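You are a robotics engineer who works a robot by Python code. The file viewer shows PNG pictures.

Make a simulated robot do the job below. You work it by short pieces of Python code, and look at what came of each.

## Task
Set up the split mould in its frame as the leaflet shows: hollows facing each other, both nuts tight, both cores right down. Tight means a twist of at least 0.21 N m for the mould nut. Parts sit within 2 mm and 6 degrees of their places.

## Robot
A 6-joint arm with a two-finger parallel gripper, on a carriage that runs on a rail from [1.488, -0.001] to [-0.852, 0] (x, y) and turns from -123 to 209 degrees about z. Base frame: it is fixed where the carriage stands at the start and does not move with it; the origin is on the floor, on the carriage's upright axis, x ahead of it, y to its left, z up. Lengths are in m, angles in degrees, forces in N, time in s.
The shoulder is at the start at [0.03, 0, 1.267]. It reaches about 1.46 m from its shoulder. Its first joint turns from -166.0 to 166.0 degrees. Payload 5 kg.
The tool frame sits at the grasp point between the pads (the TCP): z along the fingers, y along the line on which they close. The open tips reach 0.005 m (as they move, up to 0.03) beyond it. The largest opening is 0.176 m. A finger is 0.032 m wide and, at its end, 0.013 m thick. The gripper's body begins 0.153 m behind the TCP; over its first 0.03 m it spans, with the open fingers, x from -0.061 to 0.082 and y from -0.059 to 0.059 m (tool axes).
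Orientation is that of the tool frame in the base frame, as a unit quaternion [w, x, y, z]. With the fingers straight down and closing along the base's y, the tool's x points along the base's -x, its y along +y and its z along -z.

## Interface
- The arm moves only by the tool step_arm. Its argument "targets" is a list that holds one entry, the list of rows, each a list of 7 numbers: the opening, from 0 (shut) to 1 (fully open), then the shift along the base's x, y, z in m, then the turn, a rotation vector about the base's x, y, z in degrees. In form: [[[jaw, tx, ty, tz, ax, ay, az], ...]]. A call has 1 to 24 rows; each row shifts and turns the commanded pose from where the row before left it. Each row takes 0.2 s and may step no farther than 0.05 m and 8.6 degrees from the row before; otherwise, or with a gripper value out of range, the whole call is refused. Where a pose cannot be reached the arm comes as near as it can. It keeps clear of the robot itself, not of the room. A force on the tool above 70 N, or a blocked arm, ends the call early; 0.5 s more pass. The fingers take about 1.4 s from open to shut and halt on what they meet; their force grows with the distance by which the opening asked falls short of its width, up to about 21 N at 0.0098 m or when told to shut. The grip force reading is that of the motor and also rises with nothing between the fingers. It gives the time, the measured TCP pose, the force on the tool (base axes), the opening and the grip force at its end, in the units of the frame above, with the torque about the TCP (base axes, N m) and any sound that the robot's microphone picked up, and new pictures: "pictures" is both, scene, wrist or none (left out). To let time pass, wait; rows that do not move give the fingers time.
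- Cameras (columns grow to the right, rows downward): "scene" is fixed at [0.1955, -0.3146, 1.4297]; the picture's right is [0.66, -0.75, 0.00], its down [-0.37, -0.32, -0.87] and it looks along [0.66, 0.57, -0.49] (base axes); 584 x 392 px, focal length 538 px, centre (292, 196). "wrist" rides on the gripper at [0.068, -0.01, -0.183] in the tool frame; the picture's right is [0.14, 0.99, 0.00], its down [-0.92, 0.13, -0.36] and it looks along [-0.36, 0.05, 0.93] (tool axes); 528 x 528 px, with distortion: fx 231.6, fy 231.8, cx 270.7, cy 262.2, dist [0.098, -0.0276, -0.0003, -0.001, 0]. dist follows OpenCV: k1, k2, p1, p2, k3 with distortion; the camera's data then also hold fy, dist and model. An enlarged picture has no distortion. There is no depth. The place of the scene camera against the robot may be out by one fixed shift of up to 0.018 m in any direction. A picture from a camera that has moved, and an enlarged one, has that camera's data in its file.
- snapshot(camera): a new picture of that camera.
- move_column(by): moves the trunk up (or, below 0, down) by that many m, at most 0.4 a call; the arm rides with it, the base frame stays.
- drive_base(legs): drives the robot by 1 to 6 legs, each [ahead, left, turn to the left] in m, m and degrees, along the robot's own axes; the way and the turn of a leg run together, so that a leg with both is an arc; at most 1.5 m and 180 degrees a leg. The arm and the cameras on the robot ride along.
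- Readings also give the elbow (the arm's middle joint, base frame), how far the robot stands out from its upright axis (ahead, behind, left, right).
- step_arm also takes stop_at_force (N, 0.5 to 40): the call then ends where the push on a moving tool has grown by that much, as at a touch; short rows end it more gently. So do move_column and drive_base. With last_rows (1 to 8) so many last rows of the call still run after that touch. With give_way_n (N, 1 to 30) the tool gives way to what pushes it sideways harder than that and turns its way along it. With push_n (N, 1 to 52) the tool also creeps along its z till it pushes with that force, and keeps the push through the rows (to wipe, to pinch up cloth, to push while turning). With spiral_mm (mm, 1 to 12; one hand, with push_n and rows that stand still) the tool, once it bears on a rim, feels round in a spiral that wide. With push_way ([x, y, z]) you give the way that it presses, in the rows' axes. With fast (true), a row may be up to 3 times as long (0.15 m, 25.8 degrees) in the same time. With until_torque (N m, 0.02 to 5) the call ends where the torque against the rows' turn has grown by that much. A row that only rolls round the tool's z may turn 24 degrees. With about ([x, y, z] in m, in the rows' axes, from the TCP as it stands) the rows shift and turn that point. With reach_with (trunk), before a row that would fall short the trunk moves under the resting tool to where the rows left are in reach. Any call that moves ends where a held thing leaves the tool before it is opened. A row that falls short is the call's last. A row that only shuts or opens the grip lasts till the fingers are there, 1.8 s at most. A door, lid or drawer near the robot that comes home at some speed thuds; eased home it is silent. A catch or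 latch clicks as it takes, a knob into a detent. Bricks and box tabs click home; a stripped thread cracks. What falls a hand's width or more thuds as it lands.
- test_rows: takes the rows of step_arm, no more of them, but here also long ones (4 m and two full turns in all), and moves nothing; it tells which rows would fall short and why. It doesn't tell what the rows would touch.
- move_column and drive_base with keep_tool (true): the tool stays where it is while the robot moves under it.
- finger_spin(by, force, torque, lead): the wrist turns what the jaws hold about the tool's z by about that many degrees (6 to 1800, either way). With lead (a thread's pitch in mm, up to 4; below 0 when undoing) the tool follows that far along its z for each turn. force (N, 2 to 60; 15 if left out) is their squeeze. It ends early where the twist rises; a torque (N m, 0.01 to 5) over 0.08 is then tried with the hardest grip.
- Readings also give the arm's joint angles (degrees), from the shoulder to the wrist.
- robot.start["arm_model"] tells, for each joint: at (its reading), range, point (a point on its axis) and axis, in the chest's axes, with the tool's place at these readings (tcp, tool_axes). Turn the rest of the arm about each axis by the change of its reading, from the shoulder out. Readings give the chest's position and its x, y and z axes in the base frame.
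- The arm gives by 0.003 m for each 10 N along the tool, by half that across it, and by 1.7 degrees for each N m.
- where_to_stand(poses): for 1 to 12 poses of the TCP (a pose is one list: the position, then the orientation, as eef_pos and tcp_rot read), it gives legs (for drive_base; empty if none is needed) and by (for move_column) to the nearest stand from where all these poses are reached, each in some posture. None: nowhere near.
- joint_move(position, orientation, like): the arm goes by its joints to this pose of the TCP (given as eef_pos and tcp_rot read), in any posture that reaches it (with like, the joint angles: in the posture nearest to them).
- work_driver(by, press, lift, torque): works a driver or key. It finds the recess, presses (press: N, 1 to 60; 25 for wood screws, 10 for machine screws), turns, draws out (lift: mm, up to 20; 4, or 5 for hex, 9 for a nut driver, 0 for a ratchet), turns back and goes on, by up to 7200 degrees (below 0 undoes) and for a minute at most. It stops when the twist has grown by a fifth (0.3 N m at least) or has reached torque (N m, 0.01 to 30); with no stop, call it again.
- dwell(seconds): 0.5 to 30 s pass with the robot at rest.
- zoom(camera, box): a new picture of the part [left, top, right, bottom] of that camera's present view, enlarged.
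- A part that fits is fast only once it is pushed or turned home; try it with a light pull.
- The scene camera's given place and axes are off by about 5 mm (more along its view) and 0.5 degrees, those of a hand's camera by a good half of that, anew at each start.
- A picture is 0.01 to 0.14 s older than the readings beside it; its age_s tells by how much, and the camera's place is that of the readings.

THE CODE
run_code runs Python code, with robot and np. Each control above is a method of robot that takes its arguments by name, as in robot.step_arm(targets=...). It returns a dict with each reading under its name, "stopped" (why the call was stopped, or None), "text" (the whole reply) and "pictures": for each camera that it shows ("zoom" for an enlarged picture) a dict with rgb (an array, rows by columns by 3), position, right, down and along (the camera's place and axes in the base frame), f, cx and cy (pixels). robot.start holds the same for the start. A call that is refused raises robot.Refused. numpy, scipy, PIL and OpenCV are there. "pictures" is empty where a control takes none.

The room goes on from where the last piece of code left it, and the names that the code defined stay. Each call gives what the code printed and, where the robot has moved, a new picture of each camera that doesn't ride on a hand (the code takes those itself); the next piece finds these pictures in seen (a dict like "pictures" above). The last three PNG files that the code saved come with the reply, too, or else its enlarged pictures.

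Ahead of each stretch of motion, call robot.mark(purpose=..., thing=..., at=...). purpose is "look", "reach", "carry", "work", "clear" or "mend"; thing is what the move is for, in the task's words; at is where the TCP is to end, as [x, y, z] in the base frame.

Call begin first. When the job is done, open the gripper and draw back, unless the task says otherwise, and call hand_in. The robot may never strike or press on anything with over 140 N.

Request:
begin()

```text
The code runs in /workdir/runs/start0.
t: 0.0
eef_pos: [0.6532, -0.199, 1.0855]
tcp_rot: [0.0, 0.001, 1.0, 0.0]
wrist_force: [0.1, 0.2, -1.1]
wrist_torque: [-0.02, -0.01, 0.04]
gripper_width: 0.1763
finger_force: 0.0
joint angles: [17.7, 31.2, 0.0, 118.0, 0.0, 30.8, -17.7]
elbow: [0.3886, -0.1133, 1.801]
trunk travel left (down, up): [-0.234, 0.116]
robot x, y, heading: [-0.0013, 0.0003, 0.1]
stands out: [1.718, 1.082, 0.345, 0.319]
chest position: [-0.0004, 0.0002, 1.2665]
chest axes: [[1.0, 0.0, 0.0], [0.0, 1.0, 0.0], [0.0, 0.0, 1.0]]
at 0 s; pictures: scene
```

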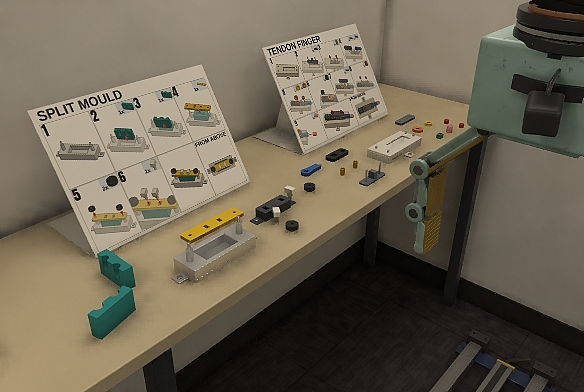

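```python
from PIL import Image
import json
print(robot.start.keys())
print(robot.start['text'])
print(robot.start['arm_model'])
def sv(p,name):
    Image.fromarray(np.asarray(p['rgb']).astype(np.uint8)).save(name)
z=robot.zoom(camera='scene',box=[20,55,260,265]); p=z['pictures']['zoom']; sv(p,'a.png'); print({k:v for k,v in p.items() if k!='rgb'},p['rgb'].shape)
z=robot.zoom(camera='scene',box=[70,170,330,350]); sv(z['pictures']['zoom'],'b.png')
s=robot.snapshot(camera='wrist'); sv(s['pictures']['wrist'],'c.png');print({k:v for k,v in s['pictures']['wrist'].items() if k!='rgb'})
```

```text
dict_keys(['stopped', 'text', 't', 'eef_pos', 'tcp_rot', 'wrist_force', 'wrist_torque', 'gripper_width', 'finger_force', 'joint angles', 'elbow', 'trunk travel left (down, up)', 'robot x, y, heading', 'stands out', 'chest position', 'chest axes', 'pictures', 'arm_model'])
t: 0.0
eef_pos: [0.6532, -0.199, 1.0855]
tcp_rot: [0.0, 0.001, 1.0, 0.0]
wrist_force: [0.1, 0.2, -1.1]
wrist_torque: [-0.02, -0.01, 0.04]
gripper_width: 0.1763
finger_force: 0.0
joint angles: [17.7, 31.2, 0.0, 118.0, 0.0, 30.8, -17.7]
elbow: [0.3886, -0.1133, 1.801]
trunk travel left (down, up): [-0.234, 0.116]
robot x, y, heading: [-0.0013, 0.0003, 0.1]
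stands out: [1.718, 1.082, 0.345, 0.319]
chest position: [-0.0004, 0.0002, 1.2665]
chest axes: [[1.0, 0.0, 0.0], [0.0, 1.0, 0.0], [0.0, 0.0, 1.0]]
{'at': [17.71, 31.24, 0.0, 117.98, -0.01, 30.78, -17.7], 'range': [[-164.0, 164.0], [-84.0, 118.0], [0.0, 0.0], [2.0, 147.0], [-164.0, 164.0], [-115.0, 115.0], [-172.0, 172.0]], 'point': [[0.03, 0.0, -0.178], [0.03, 0.0, 0.0], [0.1263, -0.0308, 0.1666], [0.3876, -0.1142, 0.5321], [0.4978, -0.1494, 0.4258], [0.6537, -0.1992, 0.151], [0.6537, -0.1992, 0.081]], 'axis': [[0.0, 0.0, -1.0], [0.3042, 0.9526, 0.0], [0.0, 0.0, 0.0], [0.3042, 0.9526, 0.0], [0.4874, -0.1557, -0.8592], [0.3041, 0.9526, -0.0001], [-0.0001, -0.0001, -1.0]], 'slides': [False, False, False, False, False, False, False], 'tcp': [0.6537, -0.1992, -0.182], 'tool_axes': [[-1.0, 0.0, 0.0001], [0.0, 1.0, -0.0001], [-0.0001, -0.0001, -1.0]]}
{'position': array([ 0.1955, -0.3146,  1.4297]), 'right': array([ 0.6568, -0.7541,  0.    ]), 'down': array([-0.3709, -0.3231, -0.8706]), 'along': array([ 0.6565,  0.5718, -0.4919]), 'f': 1005.2, 'cx': 545.1, 'cy': 263.2, 'age_s': 0.073} (392, 584, 3)
{'position': array([ 0.5838, -0.2081,  1.2684]), 'right': array([-0.1386,  0.9903, -0.0019]), 'down': array([0.9233, 0.1299, 0.3614]), 'along': array([ 0.3582,  0.0483, -0.9324]), 'f': 231.6, 'cx': 270.7, 'cy': 262.2, 'fy': 231.8, 'dist': array([ 0.098 , -0.0276, -0.0003, -0.001 ,  0.    ]), 'model': 'radial', 'age_s': 0.031}
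at 0 s; pictures: a.png, b.png, c.png
```

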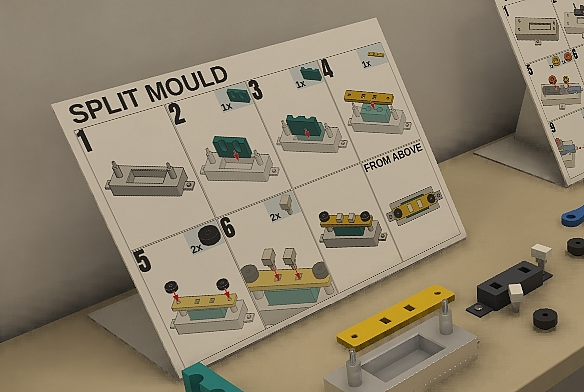

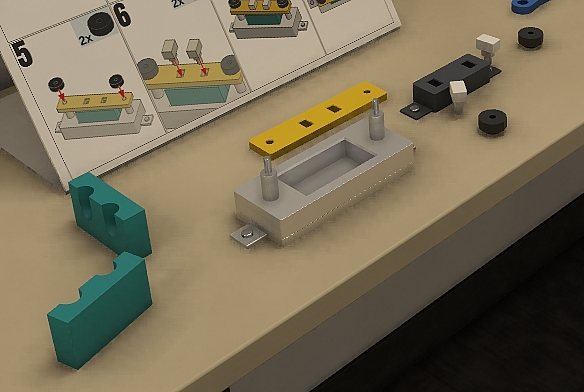

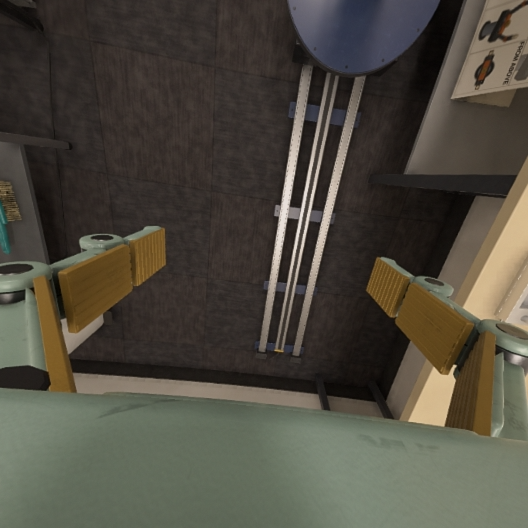

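```python
def zm(box,name=None,cam='scene',scale=2):
    z=robot.zoom(camera=cam,box=box); p=z['pictures']['zoom']
    if name:
        im=Image.fromarray(np.asarray(p['rgb']).astype(np.uint8))
        if scale!=1: im=im.resize((im.width*scale,im.height*scale),Image.LANCZOS)
        im.save(name)
    return p
p=zm([38,88,158,168],'a.png');p=zm([128,68,238,142],'b.png');p=zm([70,155,190,245],'c.png')
```

```text
at 0 s; pictures: a.png, b.png, c.png
```

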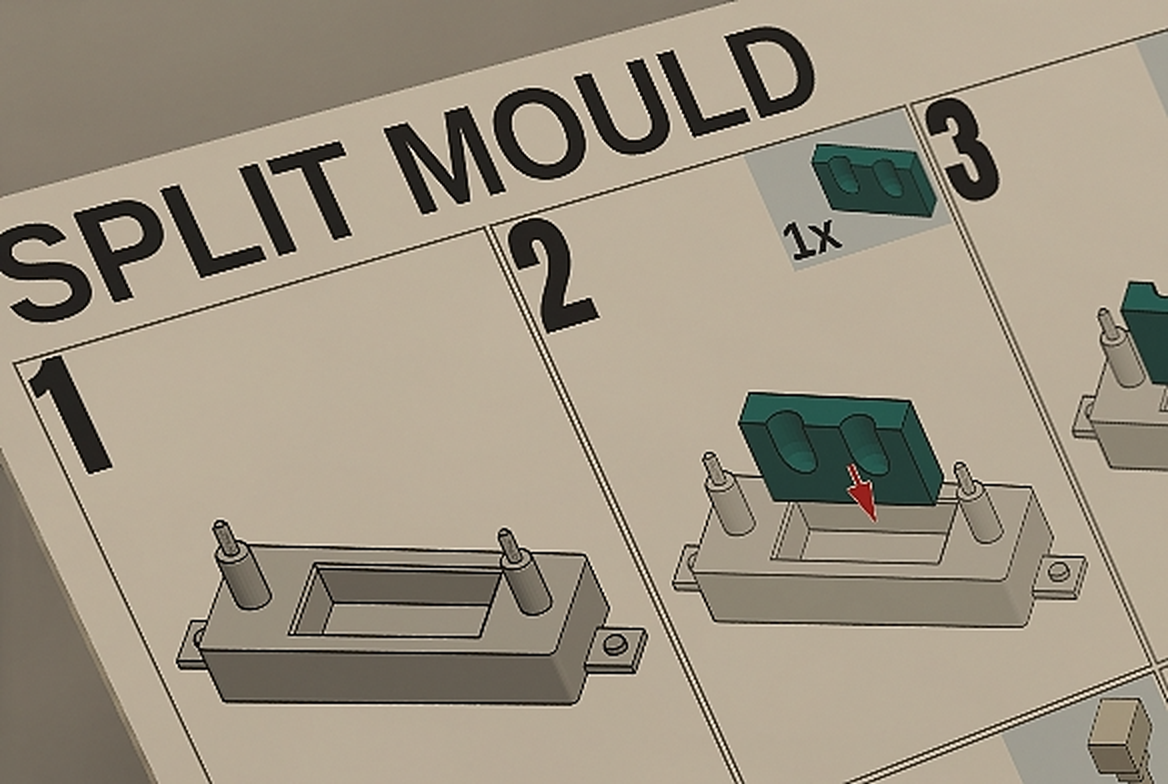

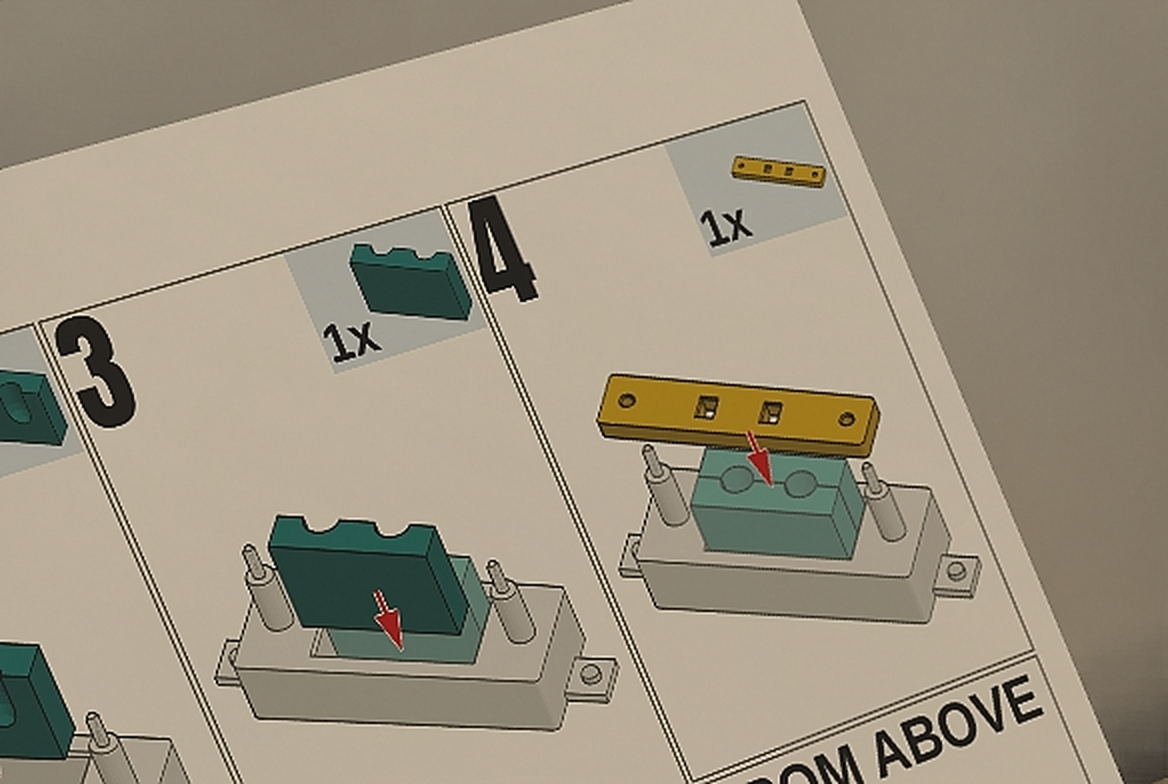

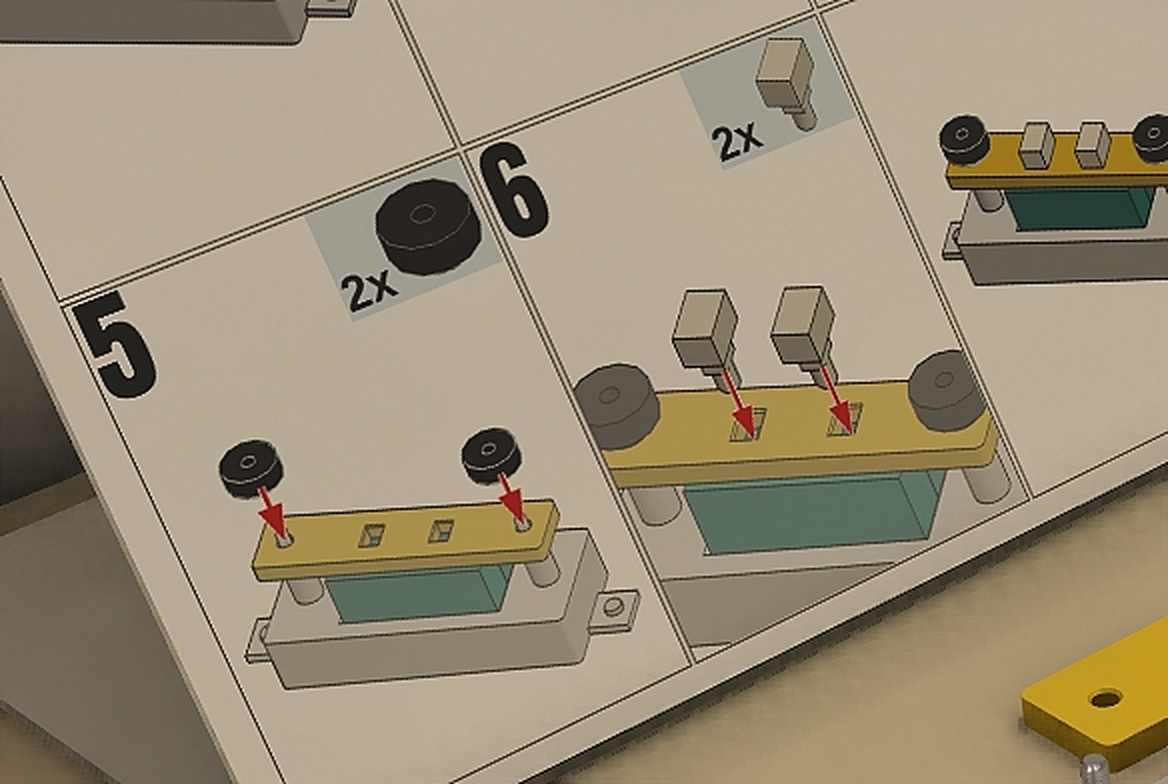

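```python
p=zm([160,132,250,200],'a.png');pT=zm([66,242,166,346],'b.png');pF=zm([162,200,272,290],'c.png')
```

```text
at 0 s; pictures: a.png, b.png, c.png
```

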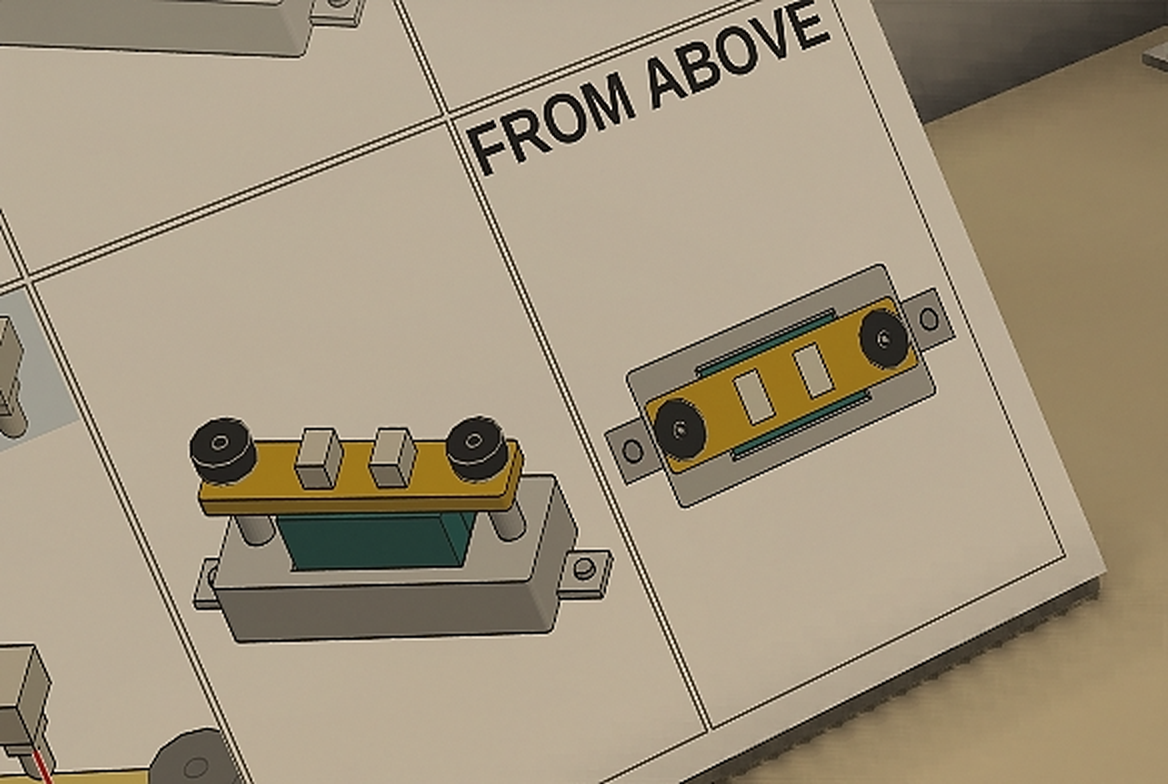

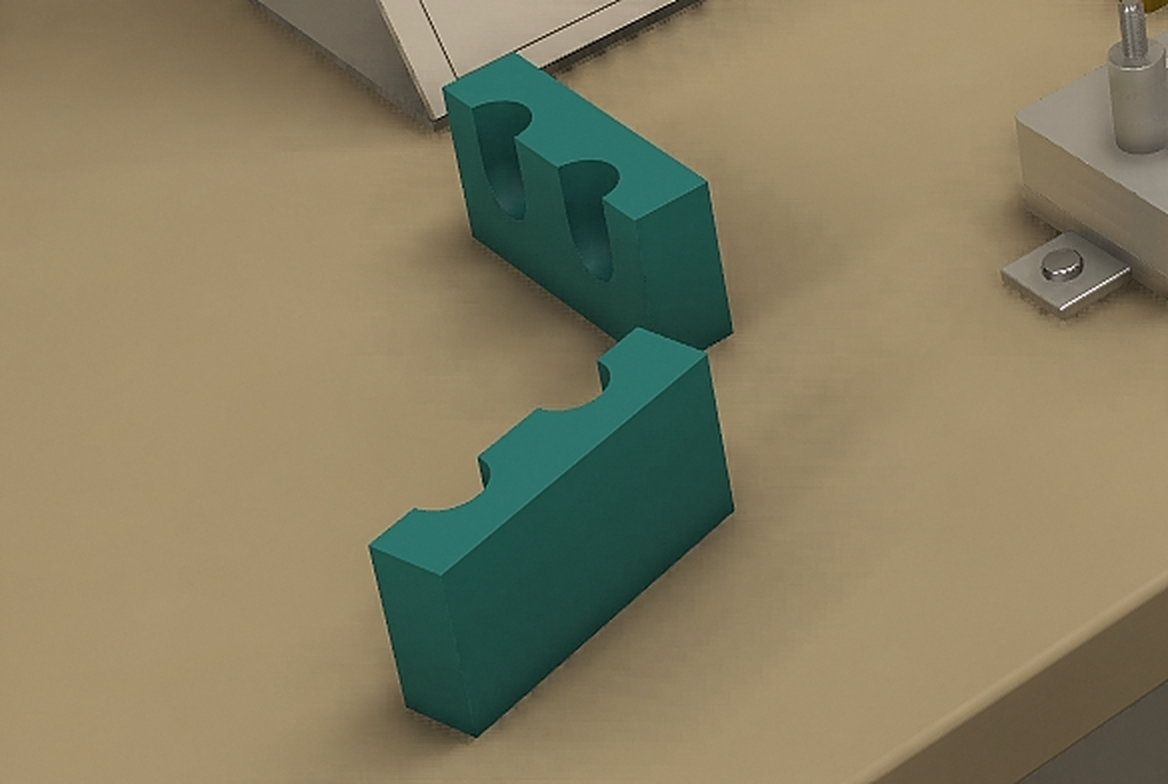

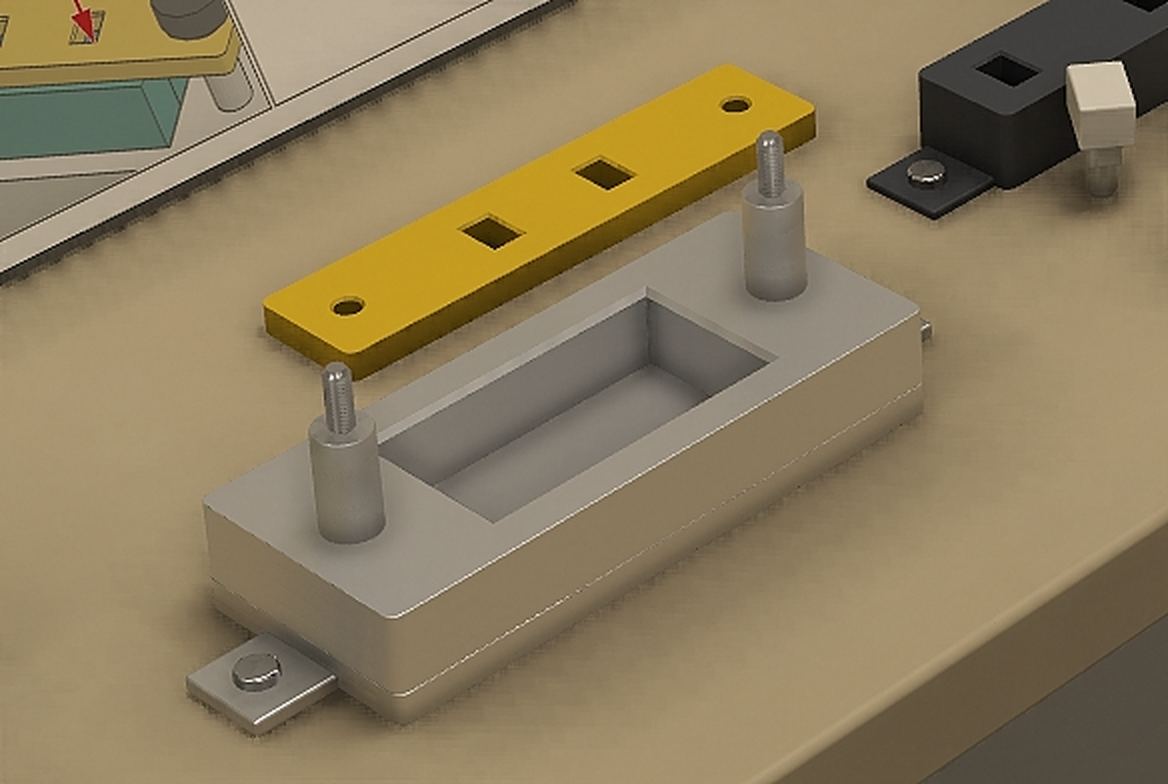

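```python
pC=zm([240,172,330,240],'a.png');pG=zm([295,130,425,200],'b.png');pH=zm([0,260,200,392],'c.png')
for q in (pT,pF,pC): print({k:v for k,v in q.items() if k!='rgb'})
```

```text
{'position': array([ 0.1955, -0.3146,  1.4297]), 'right': array([ 0.6568, -0.7541,  0.    ]), 'down': array([-0.3709, -0.3231, -0.8706]), 'along': array([ 0.6565,  0.5718, -0.4919]), 'f': 2029.8, 'cx': 955.4, 'cy': -173.4, 'age_s': 0.073}
{'position': array([ 0.1955, -0.3146,  1.4297]), 'right': array([ 0.6568, -0.7541,  0.    ]), 'down': array([-0.3709, -0.3231, -0.8706]), 'along': array([ 0.6565,  0.5718, -0.4919]), 'f': 2345.5, 'cx': 618.7, 'cy': -17.4, 'age_s': 0.073}
{'position': array([ 0.1955, -0.3146,  1.4297]), 'right': array([ 0.6568, -0.7541,  0.    ]), 'down': array([-0.3709, -0.3231, -0.8706]), 'along': array([ 0.6565,  0.5718, -0.4919]), 'f': 3104.3, 'cx': 332.4, 'cy': 138.4, 'age_s': 0.073}
at 0 s; pictures: a.png, b.png, c.png
```

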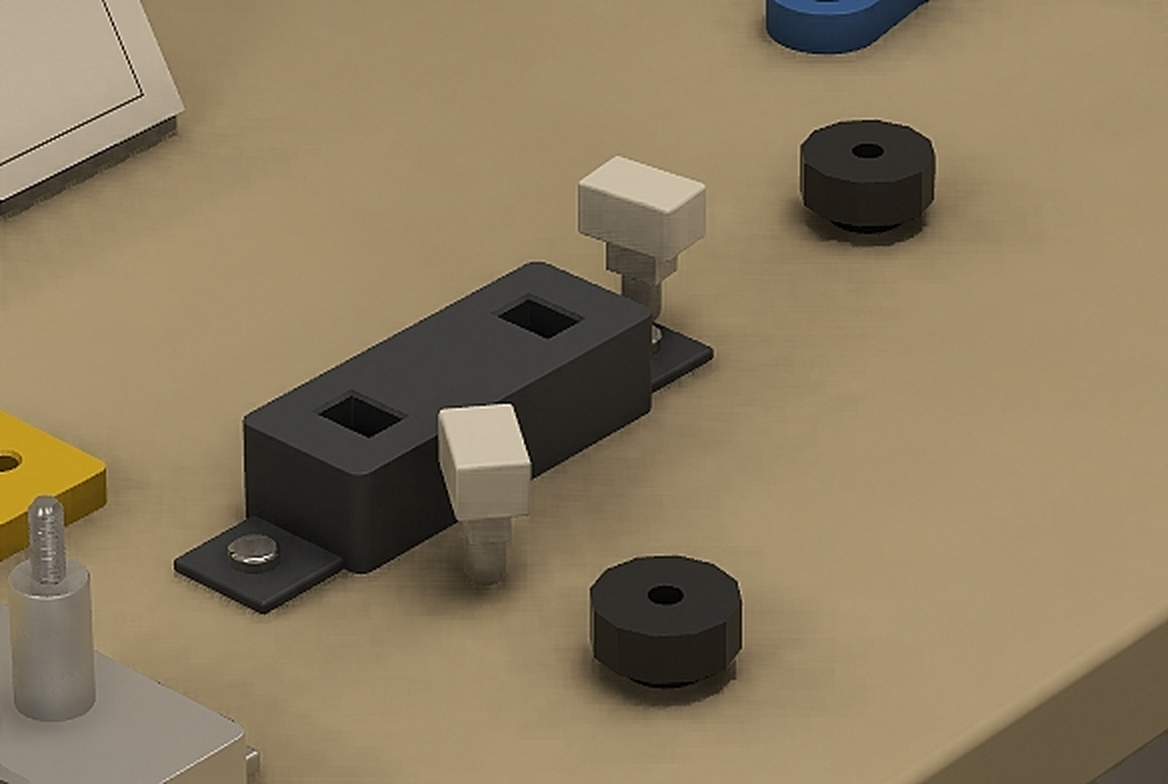

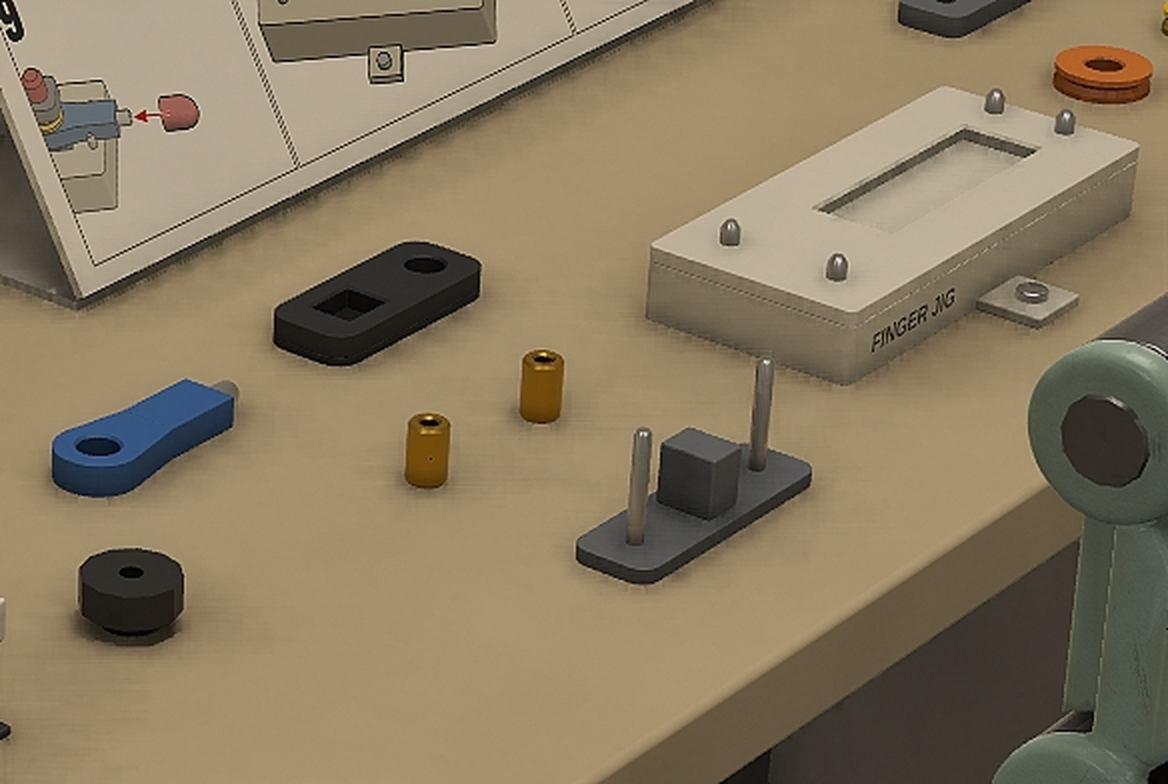

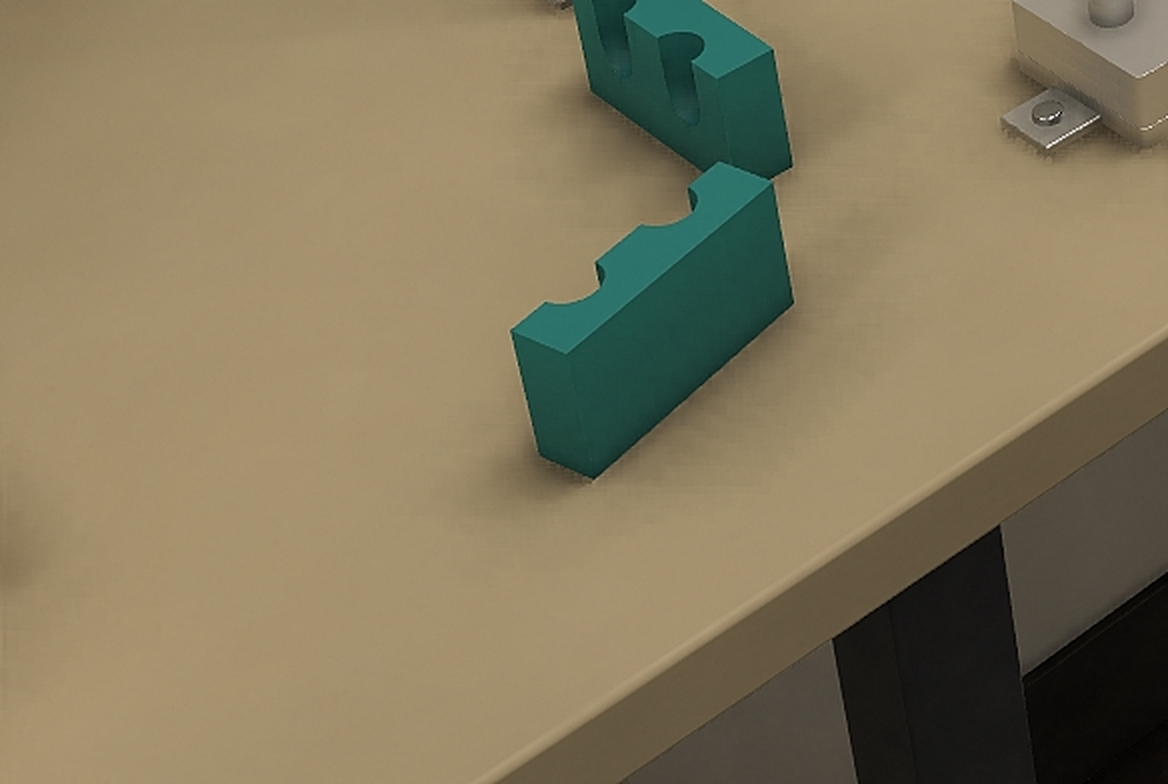

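```python
import cv2
from scipy.spatial.transform import Rotation as Rot
from scipy.optimize import least_squares
np.set_printoptions(precision=4,suppress=True,linewidth=160)
def ray(p,u,v):
    if p.get('dist') is not None:
        K=np.array([[p['f'],0,p['cx']],[0,p.get('fy',p['f']),p['cy']],[0,0,1]])
        x,y=cv2.undistortPointsIter(np.array([[[u,v]]],float),K,np.array(p['dist'],float),None,None,(3,100,1e-9))[0,0]
    else:
        x=(u-p['cx'])/p['f'];y=(v-p['cy'])/p['f']
    d=np.array(p['right'])*x+np.array(p['down'])*y+np.array(p['along'])
    return np.array(p['position']),d/np.linalg.norm(d)
def onz(p,u,v,z):
    o,d=ray(p,u,v); return o+d*(z-o[2])/d[2]
def proj(p,X):
    X=np.atleast_2d(X)-np.array(p['position'])
    c=np.stack([X@p['right'],X@p['down'],X@p['along']],1)
    if p.get('dist') is not None:
        K=np.array([[p['f'],0,p['cx']],[0,p.get('fy',p['f']),p['cy']],[0,0,1]])
        return cv2.projectPoints(c,np.zeros(3),np.zeros(3),K,np.array(p['dist'],float))[0][:,0]
    return np.stack([p['cx']+p['f']*c[:,0]/c[:,2],p['cy']+p['f']*c[:,1]/c[:,2]],1)
S0=robot.start['pictures']['scene']; W0=s['pictures']['wrist']
print('leg feet',onz(S0,370,265,0),onz(S0,450,305,0))
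for z in (0.75,0.8,0.85,0.9,0.95):
    print(z,'edge',onz(pH,480/2,780/2,z),onz(pH,1160/2,335/2,z),onz(pG,1000/2,535/2,z),'teal',onz(pT,476/2,738/2,z),onz(pT,734/2,510/2,z))
pw=zm([380,150,528,430],'a.png',cam='wrist')
print({k:v for k,v in pw.items() if k!='rgb'})
pl=zm([330,60,530,330],'b.png')
```

```text
leg feet [1.8637 0.6832 0.    ] [1.8521 0.2956 0.    ]
0.75 edge [0.4194 0.3152 0.75  ] [0.6529 0.3121 0.75  ] [1.3678 0.2972 0.75  ] teal [0.5006 0.3908 0.75  ] [0.5857 0.4119 0.75  ]
0.8 edge [0.403  0.2689 0.8   ] [0.6192 0.266  0.8   ] [1.2816 0.2522 0.8   ] teal [0.4782 0.339  0.8   ] [0.557  0.3585 0.8   ]
0.85 edge [0.3865 0.2226 0.85  ] [0.5856 0.2199 0.85  ] [1.1953 0.2072 0.85  ] teal [0.4557 0.2871 0.85  ] [0.5283 0.3051 0.85  ]
0.9 edge [0.37   0.1762 0.9   ] [0.5519 0.1738 0.9   ] [1.1091 0.1622 0.9   ] teal [0.4333 0.2352 0.9   ] [0.4996 0.2516 0.9   ]
0.95 edge [0.3535 0.1299 0.95  ] [0.5183 0.1277 0.95  ] [1.0229 0.1172 0.95  ] teal [0.4108 0.1833 0.95  ] [0.4709 0.1982 0.95  ]
{'position': array([ 0.5838, -0.2081,  1.2684]), 'right': array([-0.1386,  0.9903, -0.0019]), 'down': array([0.9233, 0.1299, 0.3614]), 'along': array([ 0.3582,  0.0483, -0.9324]), 'f': 457.1, 'cx': 31.2, 'cy': 213.4, 'age_s': 0.031}
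at 0 s; pictures: a.png, b.png
```

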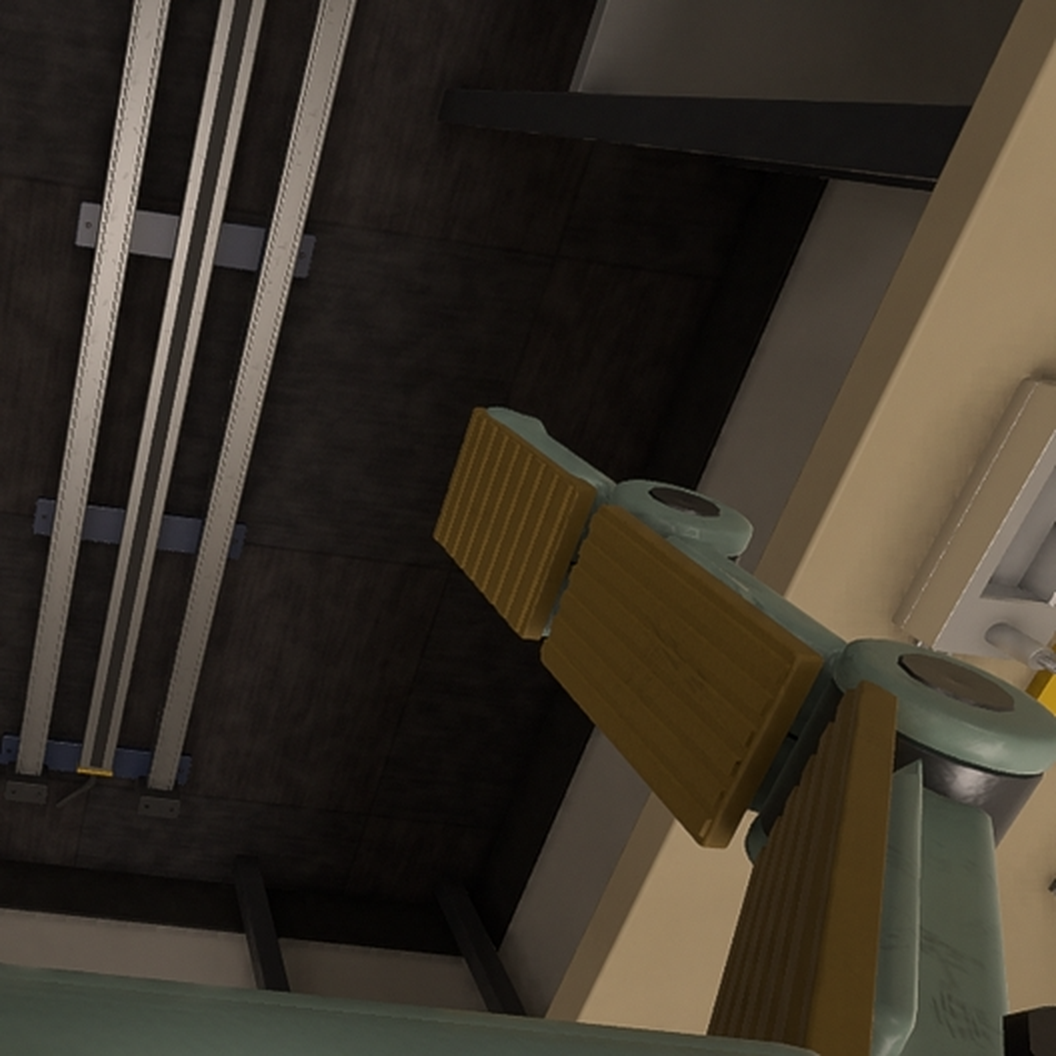

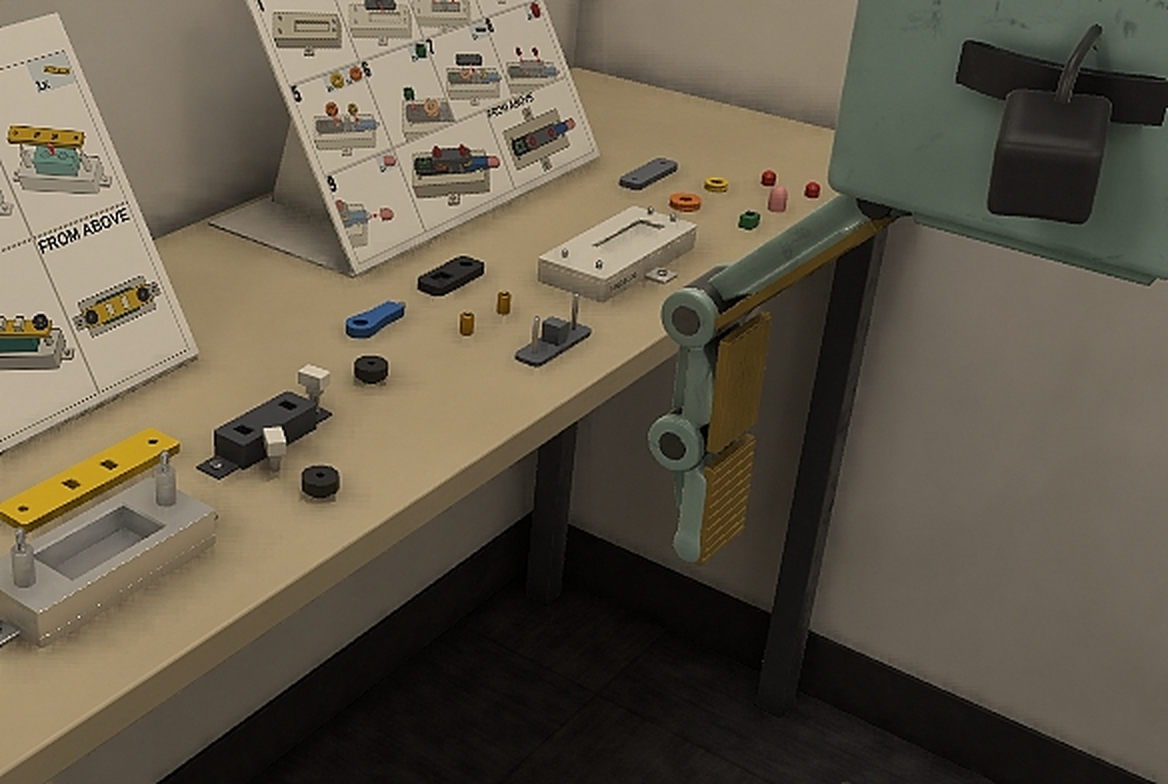

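```python
def tri(obs):
    A=np.zeros((3,3));b=np.zeros(3);R=[]
    for p,u,v in obs:
        o,d=ray(p,u,v);M=np.eye(3)-np.outer(d,d);A+=M;b+=M@o;R.append((o,M))
    X=np.linalg.solve(A,b)
    return X,[round(float(np.linalg.norm(M@(X-o))),4) for o,M in R]
print(tri([(pw,1033/2,381/2),(pF,393/2,618/2)]))
print(tri([(pw,978/2,597/2),(pF,778/2,358/2)]))
print(tri([(pw,1003/2,637/2),(pF,776/2,285/2)]))
def h(p,u,v): return (u/2-0.25,v/2-0.25)
for zt in (0.75,0.78,0.8):
    print('zt',zt)
    b=onz(pT,476/2,738/2,zt)
    o,d=ray(pT,442/2,576/2); t=np.dot(b[:2]-o[:2],d[:2])/np.dot(d[:2],d[:2]); top=o+t*d; H=top[2]; print('teal h',H-zt)
    A=[onz(pT,u/2,v/2,H) for u,v in [(369,545),(442,576),(707,353),(638,326)]]
    B=[onz(pT,u/2,v/2,H) for u,v in [(443,89),(636,221),(708,182),(514,52)]]
    print(np.array(A),np.array(B))
    print([np.linalg.norm(A[i]-A[(i+1)%4]) for i in range(4)],[np.linalg.norm(B[i]-B[(i+1)%4]) for i in range(4)])
    print('frame foot',onz(pF,402/2,724/2,zt))
```

```text
(array([0.6621, 0.3135, 0.831 ]), [0.0129, 0.0129])
(array([0.7809, 0.3289, 0.8364]), [0.0043, 0.0043])
(array([0.8024, 0.3527, 0.8366]), [0.0027, 0.0027])
zt 0.75
teal h 0.049006163642251854
[[0.4961 0.4122 0.799 ]
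 [0.5014 0.3905 0.799 ]
 [0.5863 0.4121 0.799 ]
 [0.5812 0.4336 0.799 ]] [[0.6041 0.5579 0.799 ]
 [0.6049 0.47   0.799 ]
 [0.6264 0.4701 0.799 ]
 [0.6259 0.5587 0.799 ]]
[np.float64(0.022300630648365235), np.float64(0.08762821812806991), np.float64(0.022041009598409943), np.float64(0.08781741796850764)] [np.float64(0.08789423618284935), np.float64(0.021507789730814943), np.float64(0.08855230566598436), np.float64(0.02186830605046372)]
frame foot [0.7106 0.3878 0.75  ]
zt 0.78
teal h 0.046843172750288375
[[0.4828 0.3801 0.8268]
 [0.4879 0.3594 0.8268]
 [0.5691 0.38   0.8268]
 [0.5642 0.4005 0.8268]] [[0.586  0.5194 0.8268]
 [0.5869 0.4354 0.8268]
 [0.6074 0.4355 0.8268]
 [0.6069 0.5201 0.8268]]
[np.float64(0.021316345052586262), np.float64(0.08376056100898485), np.float64(0.02106818292789017), np.float64(0.08394141011349047)] [np.float64(0.08401483779313995), np.float64(0.020558497849213604), np.float64(0.08464386198497867), np.float64(0.02090310201704607)]
frame foot [0.6879 0.3568 0.78  ]
zt 0.8
teal h 0.04540117882231276
[[0.474  0.3587 0.8454]
 [0.4789 0.3386 0.8454]
 [0.5576 0.3587 0.8454]
 [0.5529 0.3785 0.8454]] [[0.574  0.4937 0.8454]
 [0.5748 0.4123 0.8454]
 [0.5947 0.4124 0.8454]
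 [0.5943 0.4944 0.8454]]
[np.float64(0.02066015465540043), np.float64(0.08118212292959481), np.float64(0.020419631814210425), np.float64(0.08135740487681223)] [np.float64(0.08142857220000031), np.float64(0.019925636594812716), np.float64(0.08203823286430835), np.float64(0.020259632661434344)]
frame foot [0.6727 0.3361 0.8   ]
at 0 s; pictures: none, as the robot has not moved
```

```python
zt=0.805
def P(p,u,v,z): return onz(p,u/2,v/2,z)
def above(p,b,u,v):
    o,d=ray(p,u/2,v/2); t=np.dot(b[:2]-o[:2],d[:2])/np.dot(d[:2],d[:2]); return o+t*d
b=P(pF,402,724,zt); top=above(pF,b,393,618); zf=top[2]; print('frame top',b,top,zf-zt)
print('frame corners',[P(pF,u,v,zf) for u,v in [(198,503),(393,622),(926,308),(728,208)]])
pk=np.array([P(pF,u,v,zf) for u,v in [(494,523),(779,358),(647,287)]]);print('pocket',pk,np.linalg.norm(pk[0]-pk[1]),np.linalg.norm(pk[2]-pk[1]))
c=P(pF,647,297,zf-0.002);print('pocket floor',c,above(pF,c,650,363))
for (u,v),(u2,v2),(u3,v3) in [((351.5,523),(342,429),(336,364)),((777,283),(772,194),(769,131))]:
    b=P(pF,u,v,zf);print('post',b,above(pF,b,u2,v2),above(pF,b,u3,v3))
print('post dia',np.linalg.norm(P(pF,318,523,zf)-P(pF,385,523,zf)),'stud',np.linalg.norm(P(pF,325,400,zf+.03)-P(pF,354,400,zf+.03)))
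b=P(pF,816,134,zt);t=above(pF,b,815,106);zb=t[2];print('bar',zb-zt)
print([P(pF,u,v,zb) for u,v in [(347,306),(492,232),(604,174),(736,105)]])
print([P(pF,u,v,zb) for u,v in [(257,301),(347,357),(822,105),(729,61)]])
for (u,v),(u2,v2) in [((486,576),(485,435)),((642,312),(642,184)),((666,668),(665,595)),((866,217),(867,151))]:
    b=P(pC,u,v,zt);print('core/nut',b,above(pC,b,u2,v2))
zc=0.845
print(np.array([P(pC,u,v,zc) for u,v in [(438,409),(454,466),(532,461),(514,404)]]))
print(np.array([P(pC,u,v,zc) for u,v in [(578,181),(667,212),(707,186),(617,155)]]))
b=P(pC,358,573,zt);t=above(pC,b,357,474);print('rack',t,[P(pC,u,v,t[2]) for u,v in [(240,417),(357,478),(656,313),(536,258)]])
b0=onz(S0,98,258,zt);b1=onz(S0,251,183,zt);print('leaflet',b0,b1)
for z in (1.0,1.03,1.06):print(onz(S0,27,110,z),onz(S0,202,64,z))
```

```text
frame top [0.669  0.3309 0.805 ] [0.6694 0.3306 0.8327] 0.027717399358104133
frame corners [array([0.6681, 0.3935, 0.8327]), array([0.6685, 0.3296, 0.8327]), array([0.825 , 0.3283, 0.8327]), array([0.8247, 0.3936, 0.8327])]
pocket [[0.7051 0.34   0.8327]
 [0.7887 0.3391 0.8327]
 [0.789  0.3829 0.8327]] 0.08360364247416342 0.04387215041562035
pocket floor [0.7881 0.3822 0.8307] [0.7878 0.3825 0.8124]
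post [0.6851 0.363  0.8327] [0.6853 0.3628 0.8571] [0.6856 0.3626 0.8736]
post [0.8099 0.3615 0.8327] [0.8099 0.3615 0.857 ] [0.81   0.3614 0.8739]
post dia 0.014320488881301108 stud 0.006121626221791098
bar 0.008318937127464565
[array([0.7561, 0.4531, 0.8133]), array([0.8001, 0.4519, 0.8133]), array([0.8359, 0.4511, 0.8133]), array([0.8802, 0.4505, 0.8133])]
[array([0.7434, 0.4709, 0.8133]), array([0.7423, 0.4364, 0.8133]), array([0.8945, 0.434 , 0.8133]), array([0.8942, 0.4678, 0.8133])]
core/nut [0.9207 0.3617 0.805 ] [0.9208 0.3615 0.836 ]
core/nut [1.0153 0.4055 0.805 ] [1.0153 0.4055 0.8345]
core/nut [0.919  0.3153 0.805 ] [0.9189 0.3154 0.8209]
core/nut [1.0758 0.3966 0.805 ] [1.0758 0.3966 0.8206]
[[0.911  0.3641 0.845 ]
 [0.898  0.3481 0.845 ]
 [0.9086 0.3386 0.845 ]
 [0.9215 0.3547 0.845 ]]
[[0.9935 0.4031 0.845 ]
 [0.9955 0.3816 0.845 ]
 [1.0087 0.3826 0.845 ]
 [1.0067 0.4045 0.845 ]]
rack [0.9058 0.3804 0.8268] [array([0.9064, 0.4115, 0.8268]), array([0.9048, 0.3794, 0.8268]), array([0.9881, 0.3781, 0.8268]), array([0.989 , 0.4105, 0.8268])]
leaflet [0.5934 0.536  0.805 ] [1.012  0.5305 0.805 ]
[0.6735 0.8965 1.    ] [1.1794 0.8843 1.    ]
[0.6401 0.8119 1.03  ] [1.1107 0.8006 1.03  ]
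[0.6067 0.7274 1.06  ] [1.042  0.7169 1.06  ]
at 0 s; pictures: none, as the robot has not moved
```

```python
R0=Rot.from_quat([0,1,0,0])  # xyzw : 180 deg about y
def Rpsi(psi): return Rot.from_euler('z',psi,degrees=True)*R0
def q_of(R): 
    x,y,z,w=R.as_quat(); return [w,x,y,z]
def R_of(q): return Rot.from_quat([q[1],q[2],q[3],q[0]])
poses=[[0.582,0.448,0.86]+q_of(Rpsi(0)),[0.514,0.355,0.86]+q_of(Rpsi(104)),[0.747,0.362,0.87]+q_of(Rpsi(90)),[1.076,0.397,0.835]+q_of(Rpsi(0)),[1.09,0.41,0.83]+q_of(Rpsi(0)),[1.076,0.397,0.93]+q_of(Rpsi(0))]
print(robot.where_to_stand(poses=poses)['text'])
print(robot.where_to_stand(poses=poses[:4])['text'])
print(robot.test_rows(targets=[[[1,1.076-0.6532,0.397+0.199,0,0,0,0],[1,0,0,0.835-1.0855,0,0,0]]])['text'])
p=zm([270,0,528,200],'a.png',cam='wrist')
print('leg',onz(W0,372,180,0),'disc',[onz(W0,u,v,0.15) for u,v in [(288,0),(360,76),(438,0)]])
pW=zm([0,190,528,440],'b.png',cam='wrist')
pS=zm([390,110,510,270],'c.png')
```

```text
legs: [[0.2253, -0.0001, 0.0]]
by: 0.0
legs: [[0.2253, -0.0001, 0.0]]
by: 0.0
would fall short: row 1 (row 1: the arm is stretched; short by 0.004 m and 0.0 degrees; another posture of the arm reaches the last pose; with reach_with the robot looks for a place from which the rows are in reach)
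leg [0.56   0.3023 0.    ] disc [array([ 0.0534, -0.2239,  0.15  ]), array([0.2181, 0.0806, 0.15  ]), array([-0.0109,  0.2816,  0.15  ])]
at 0 s; pictures: scene, a.png, b.png, c.png
```

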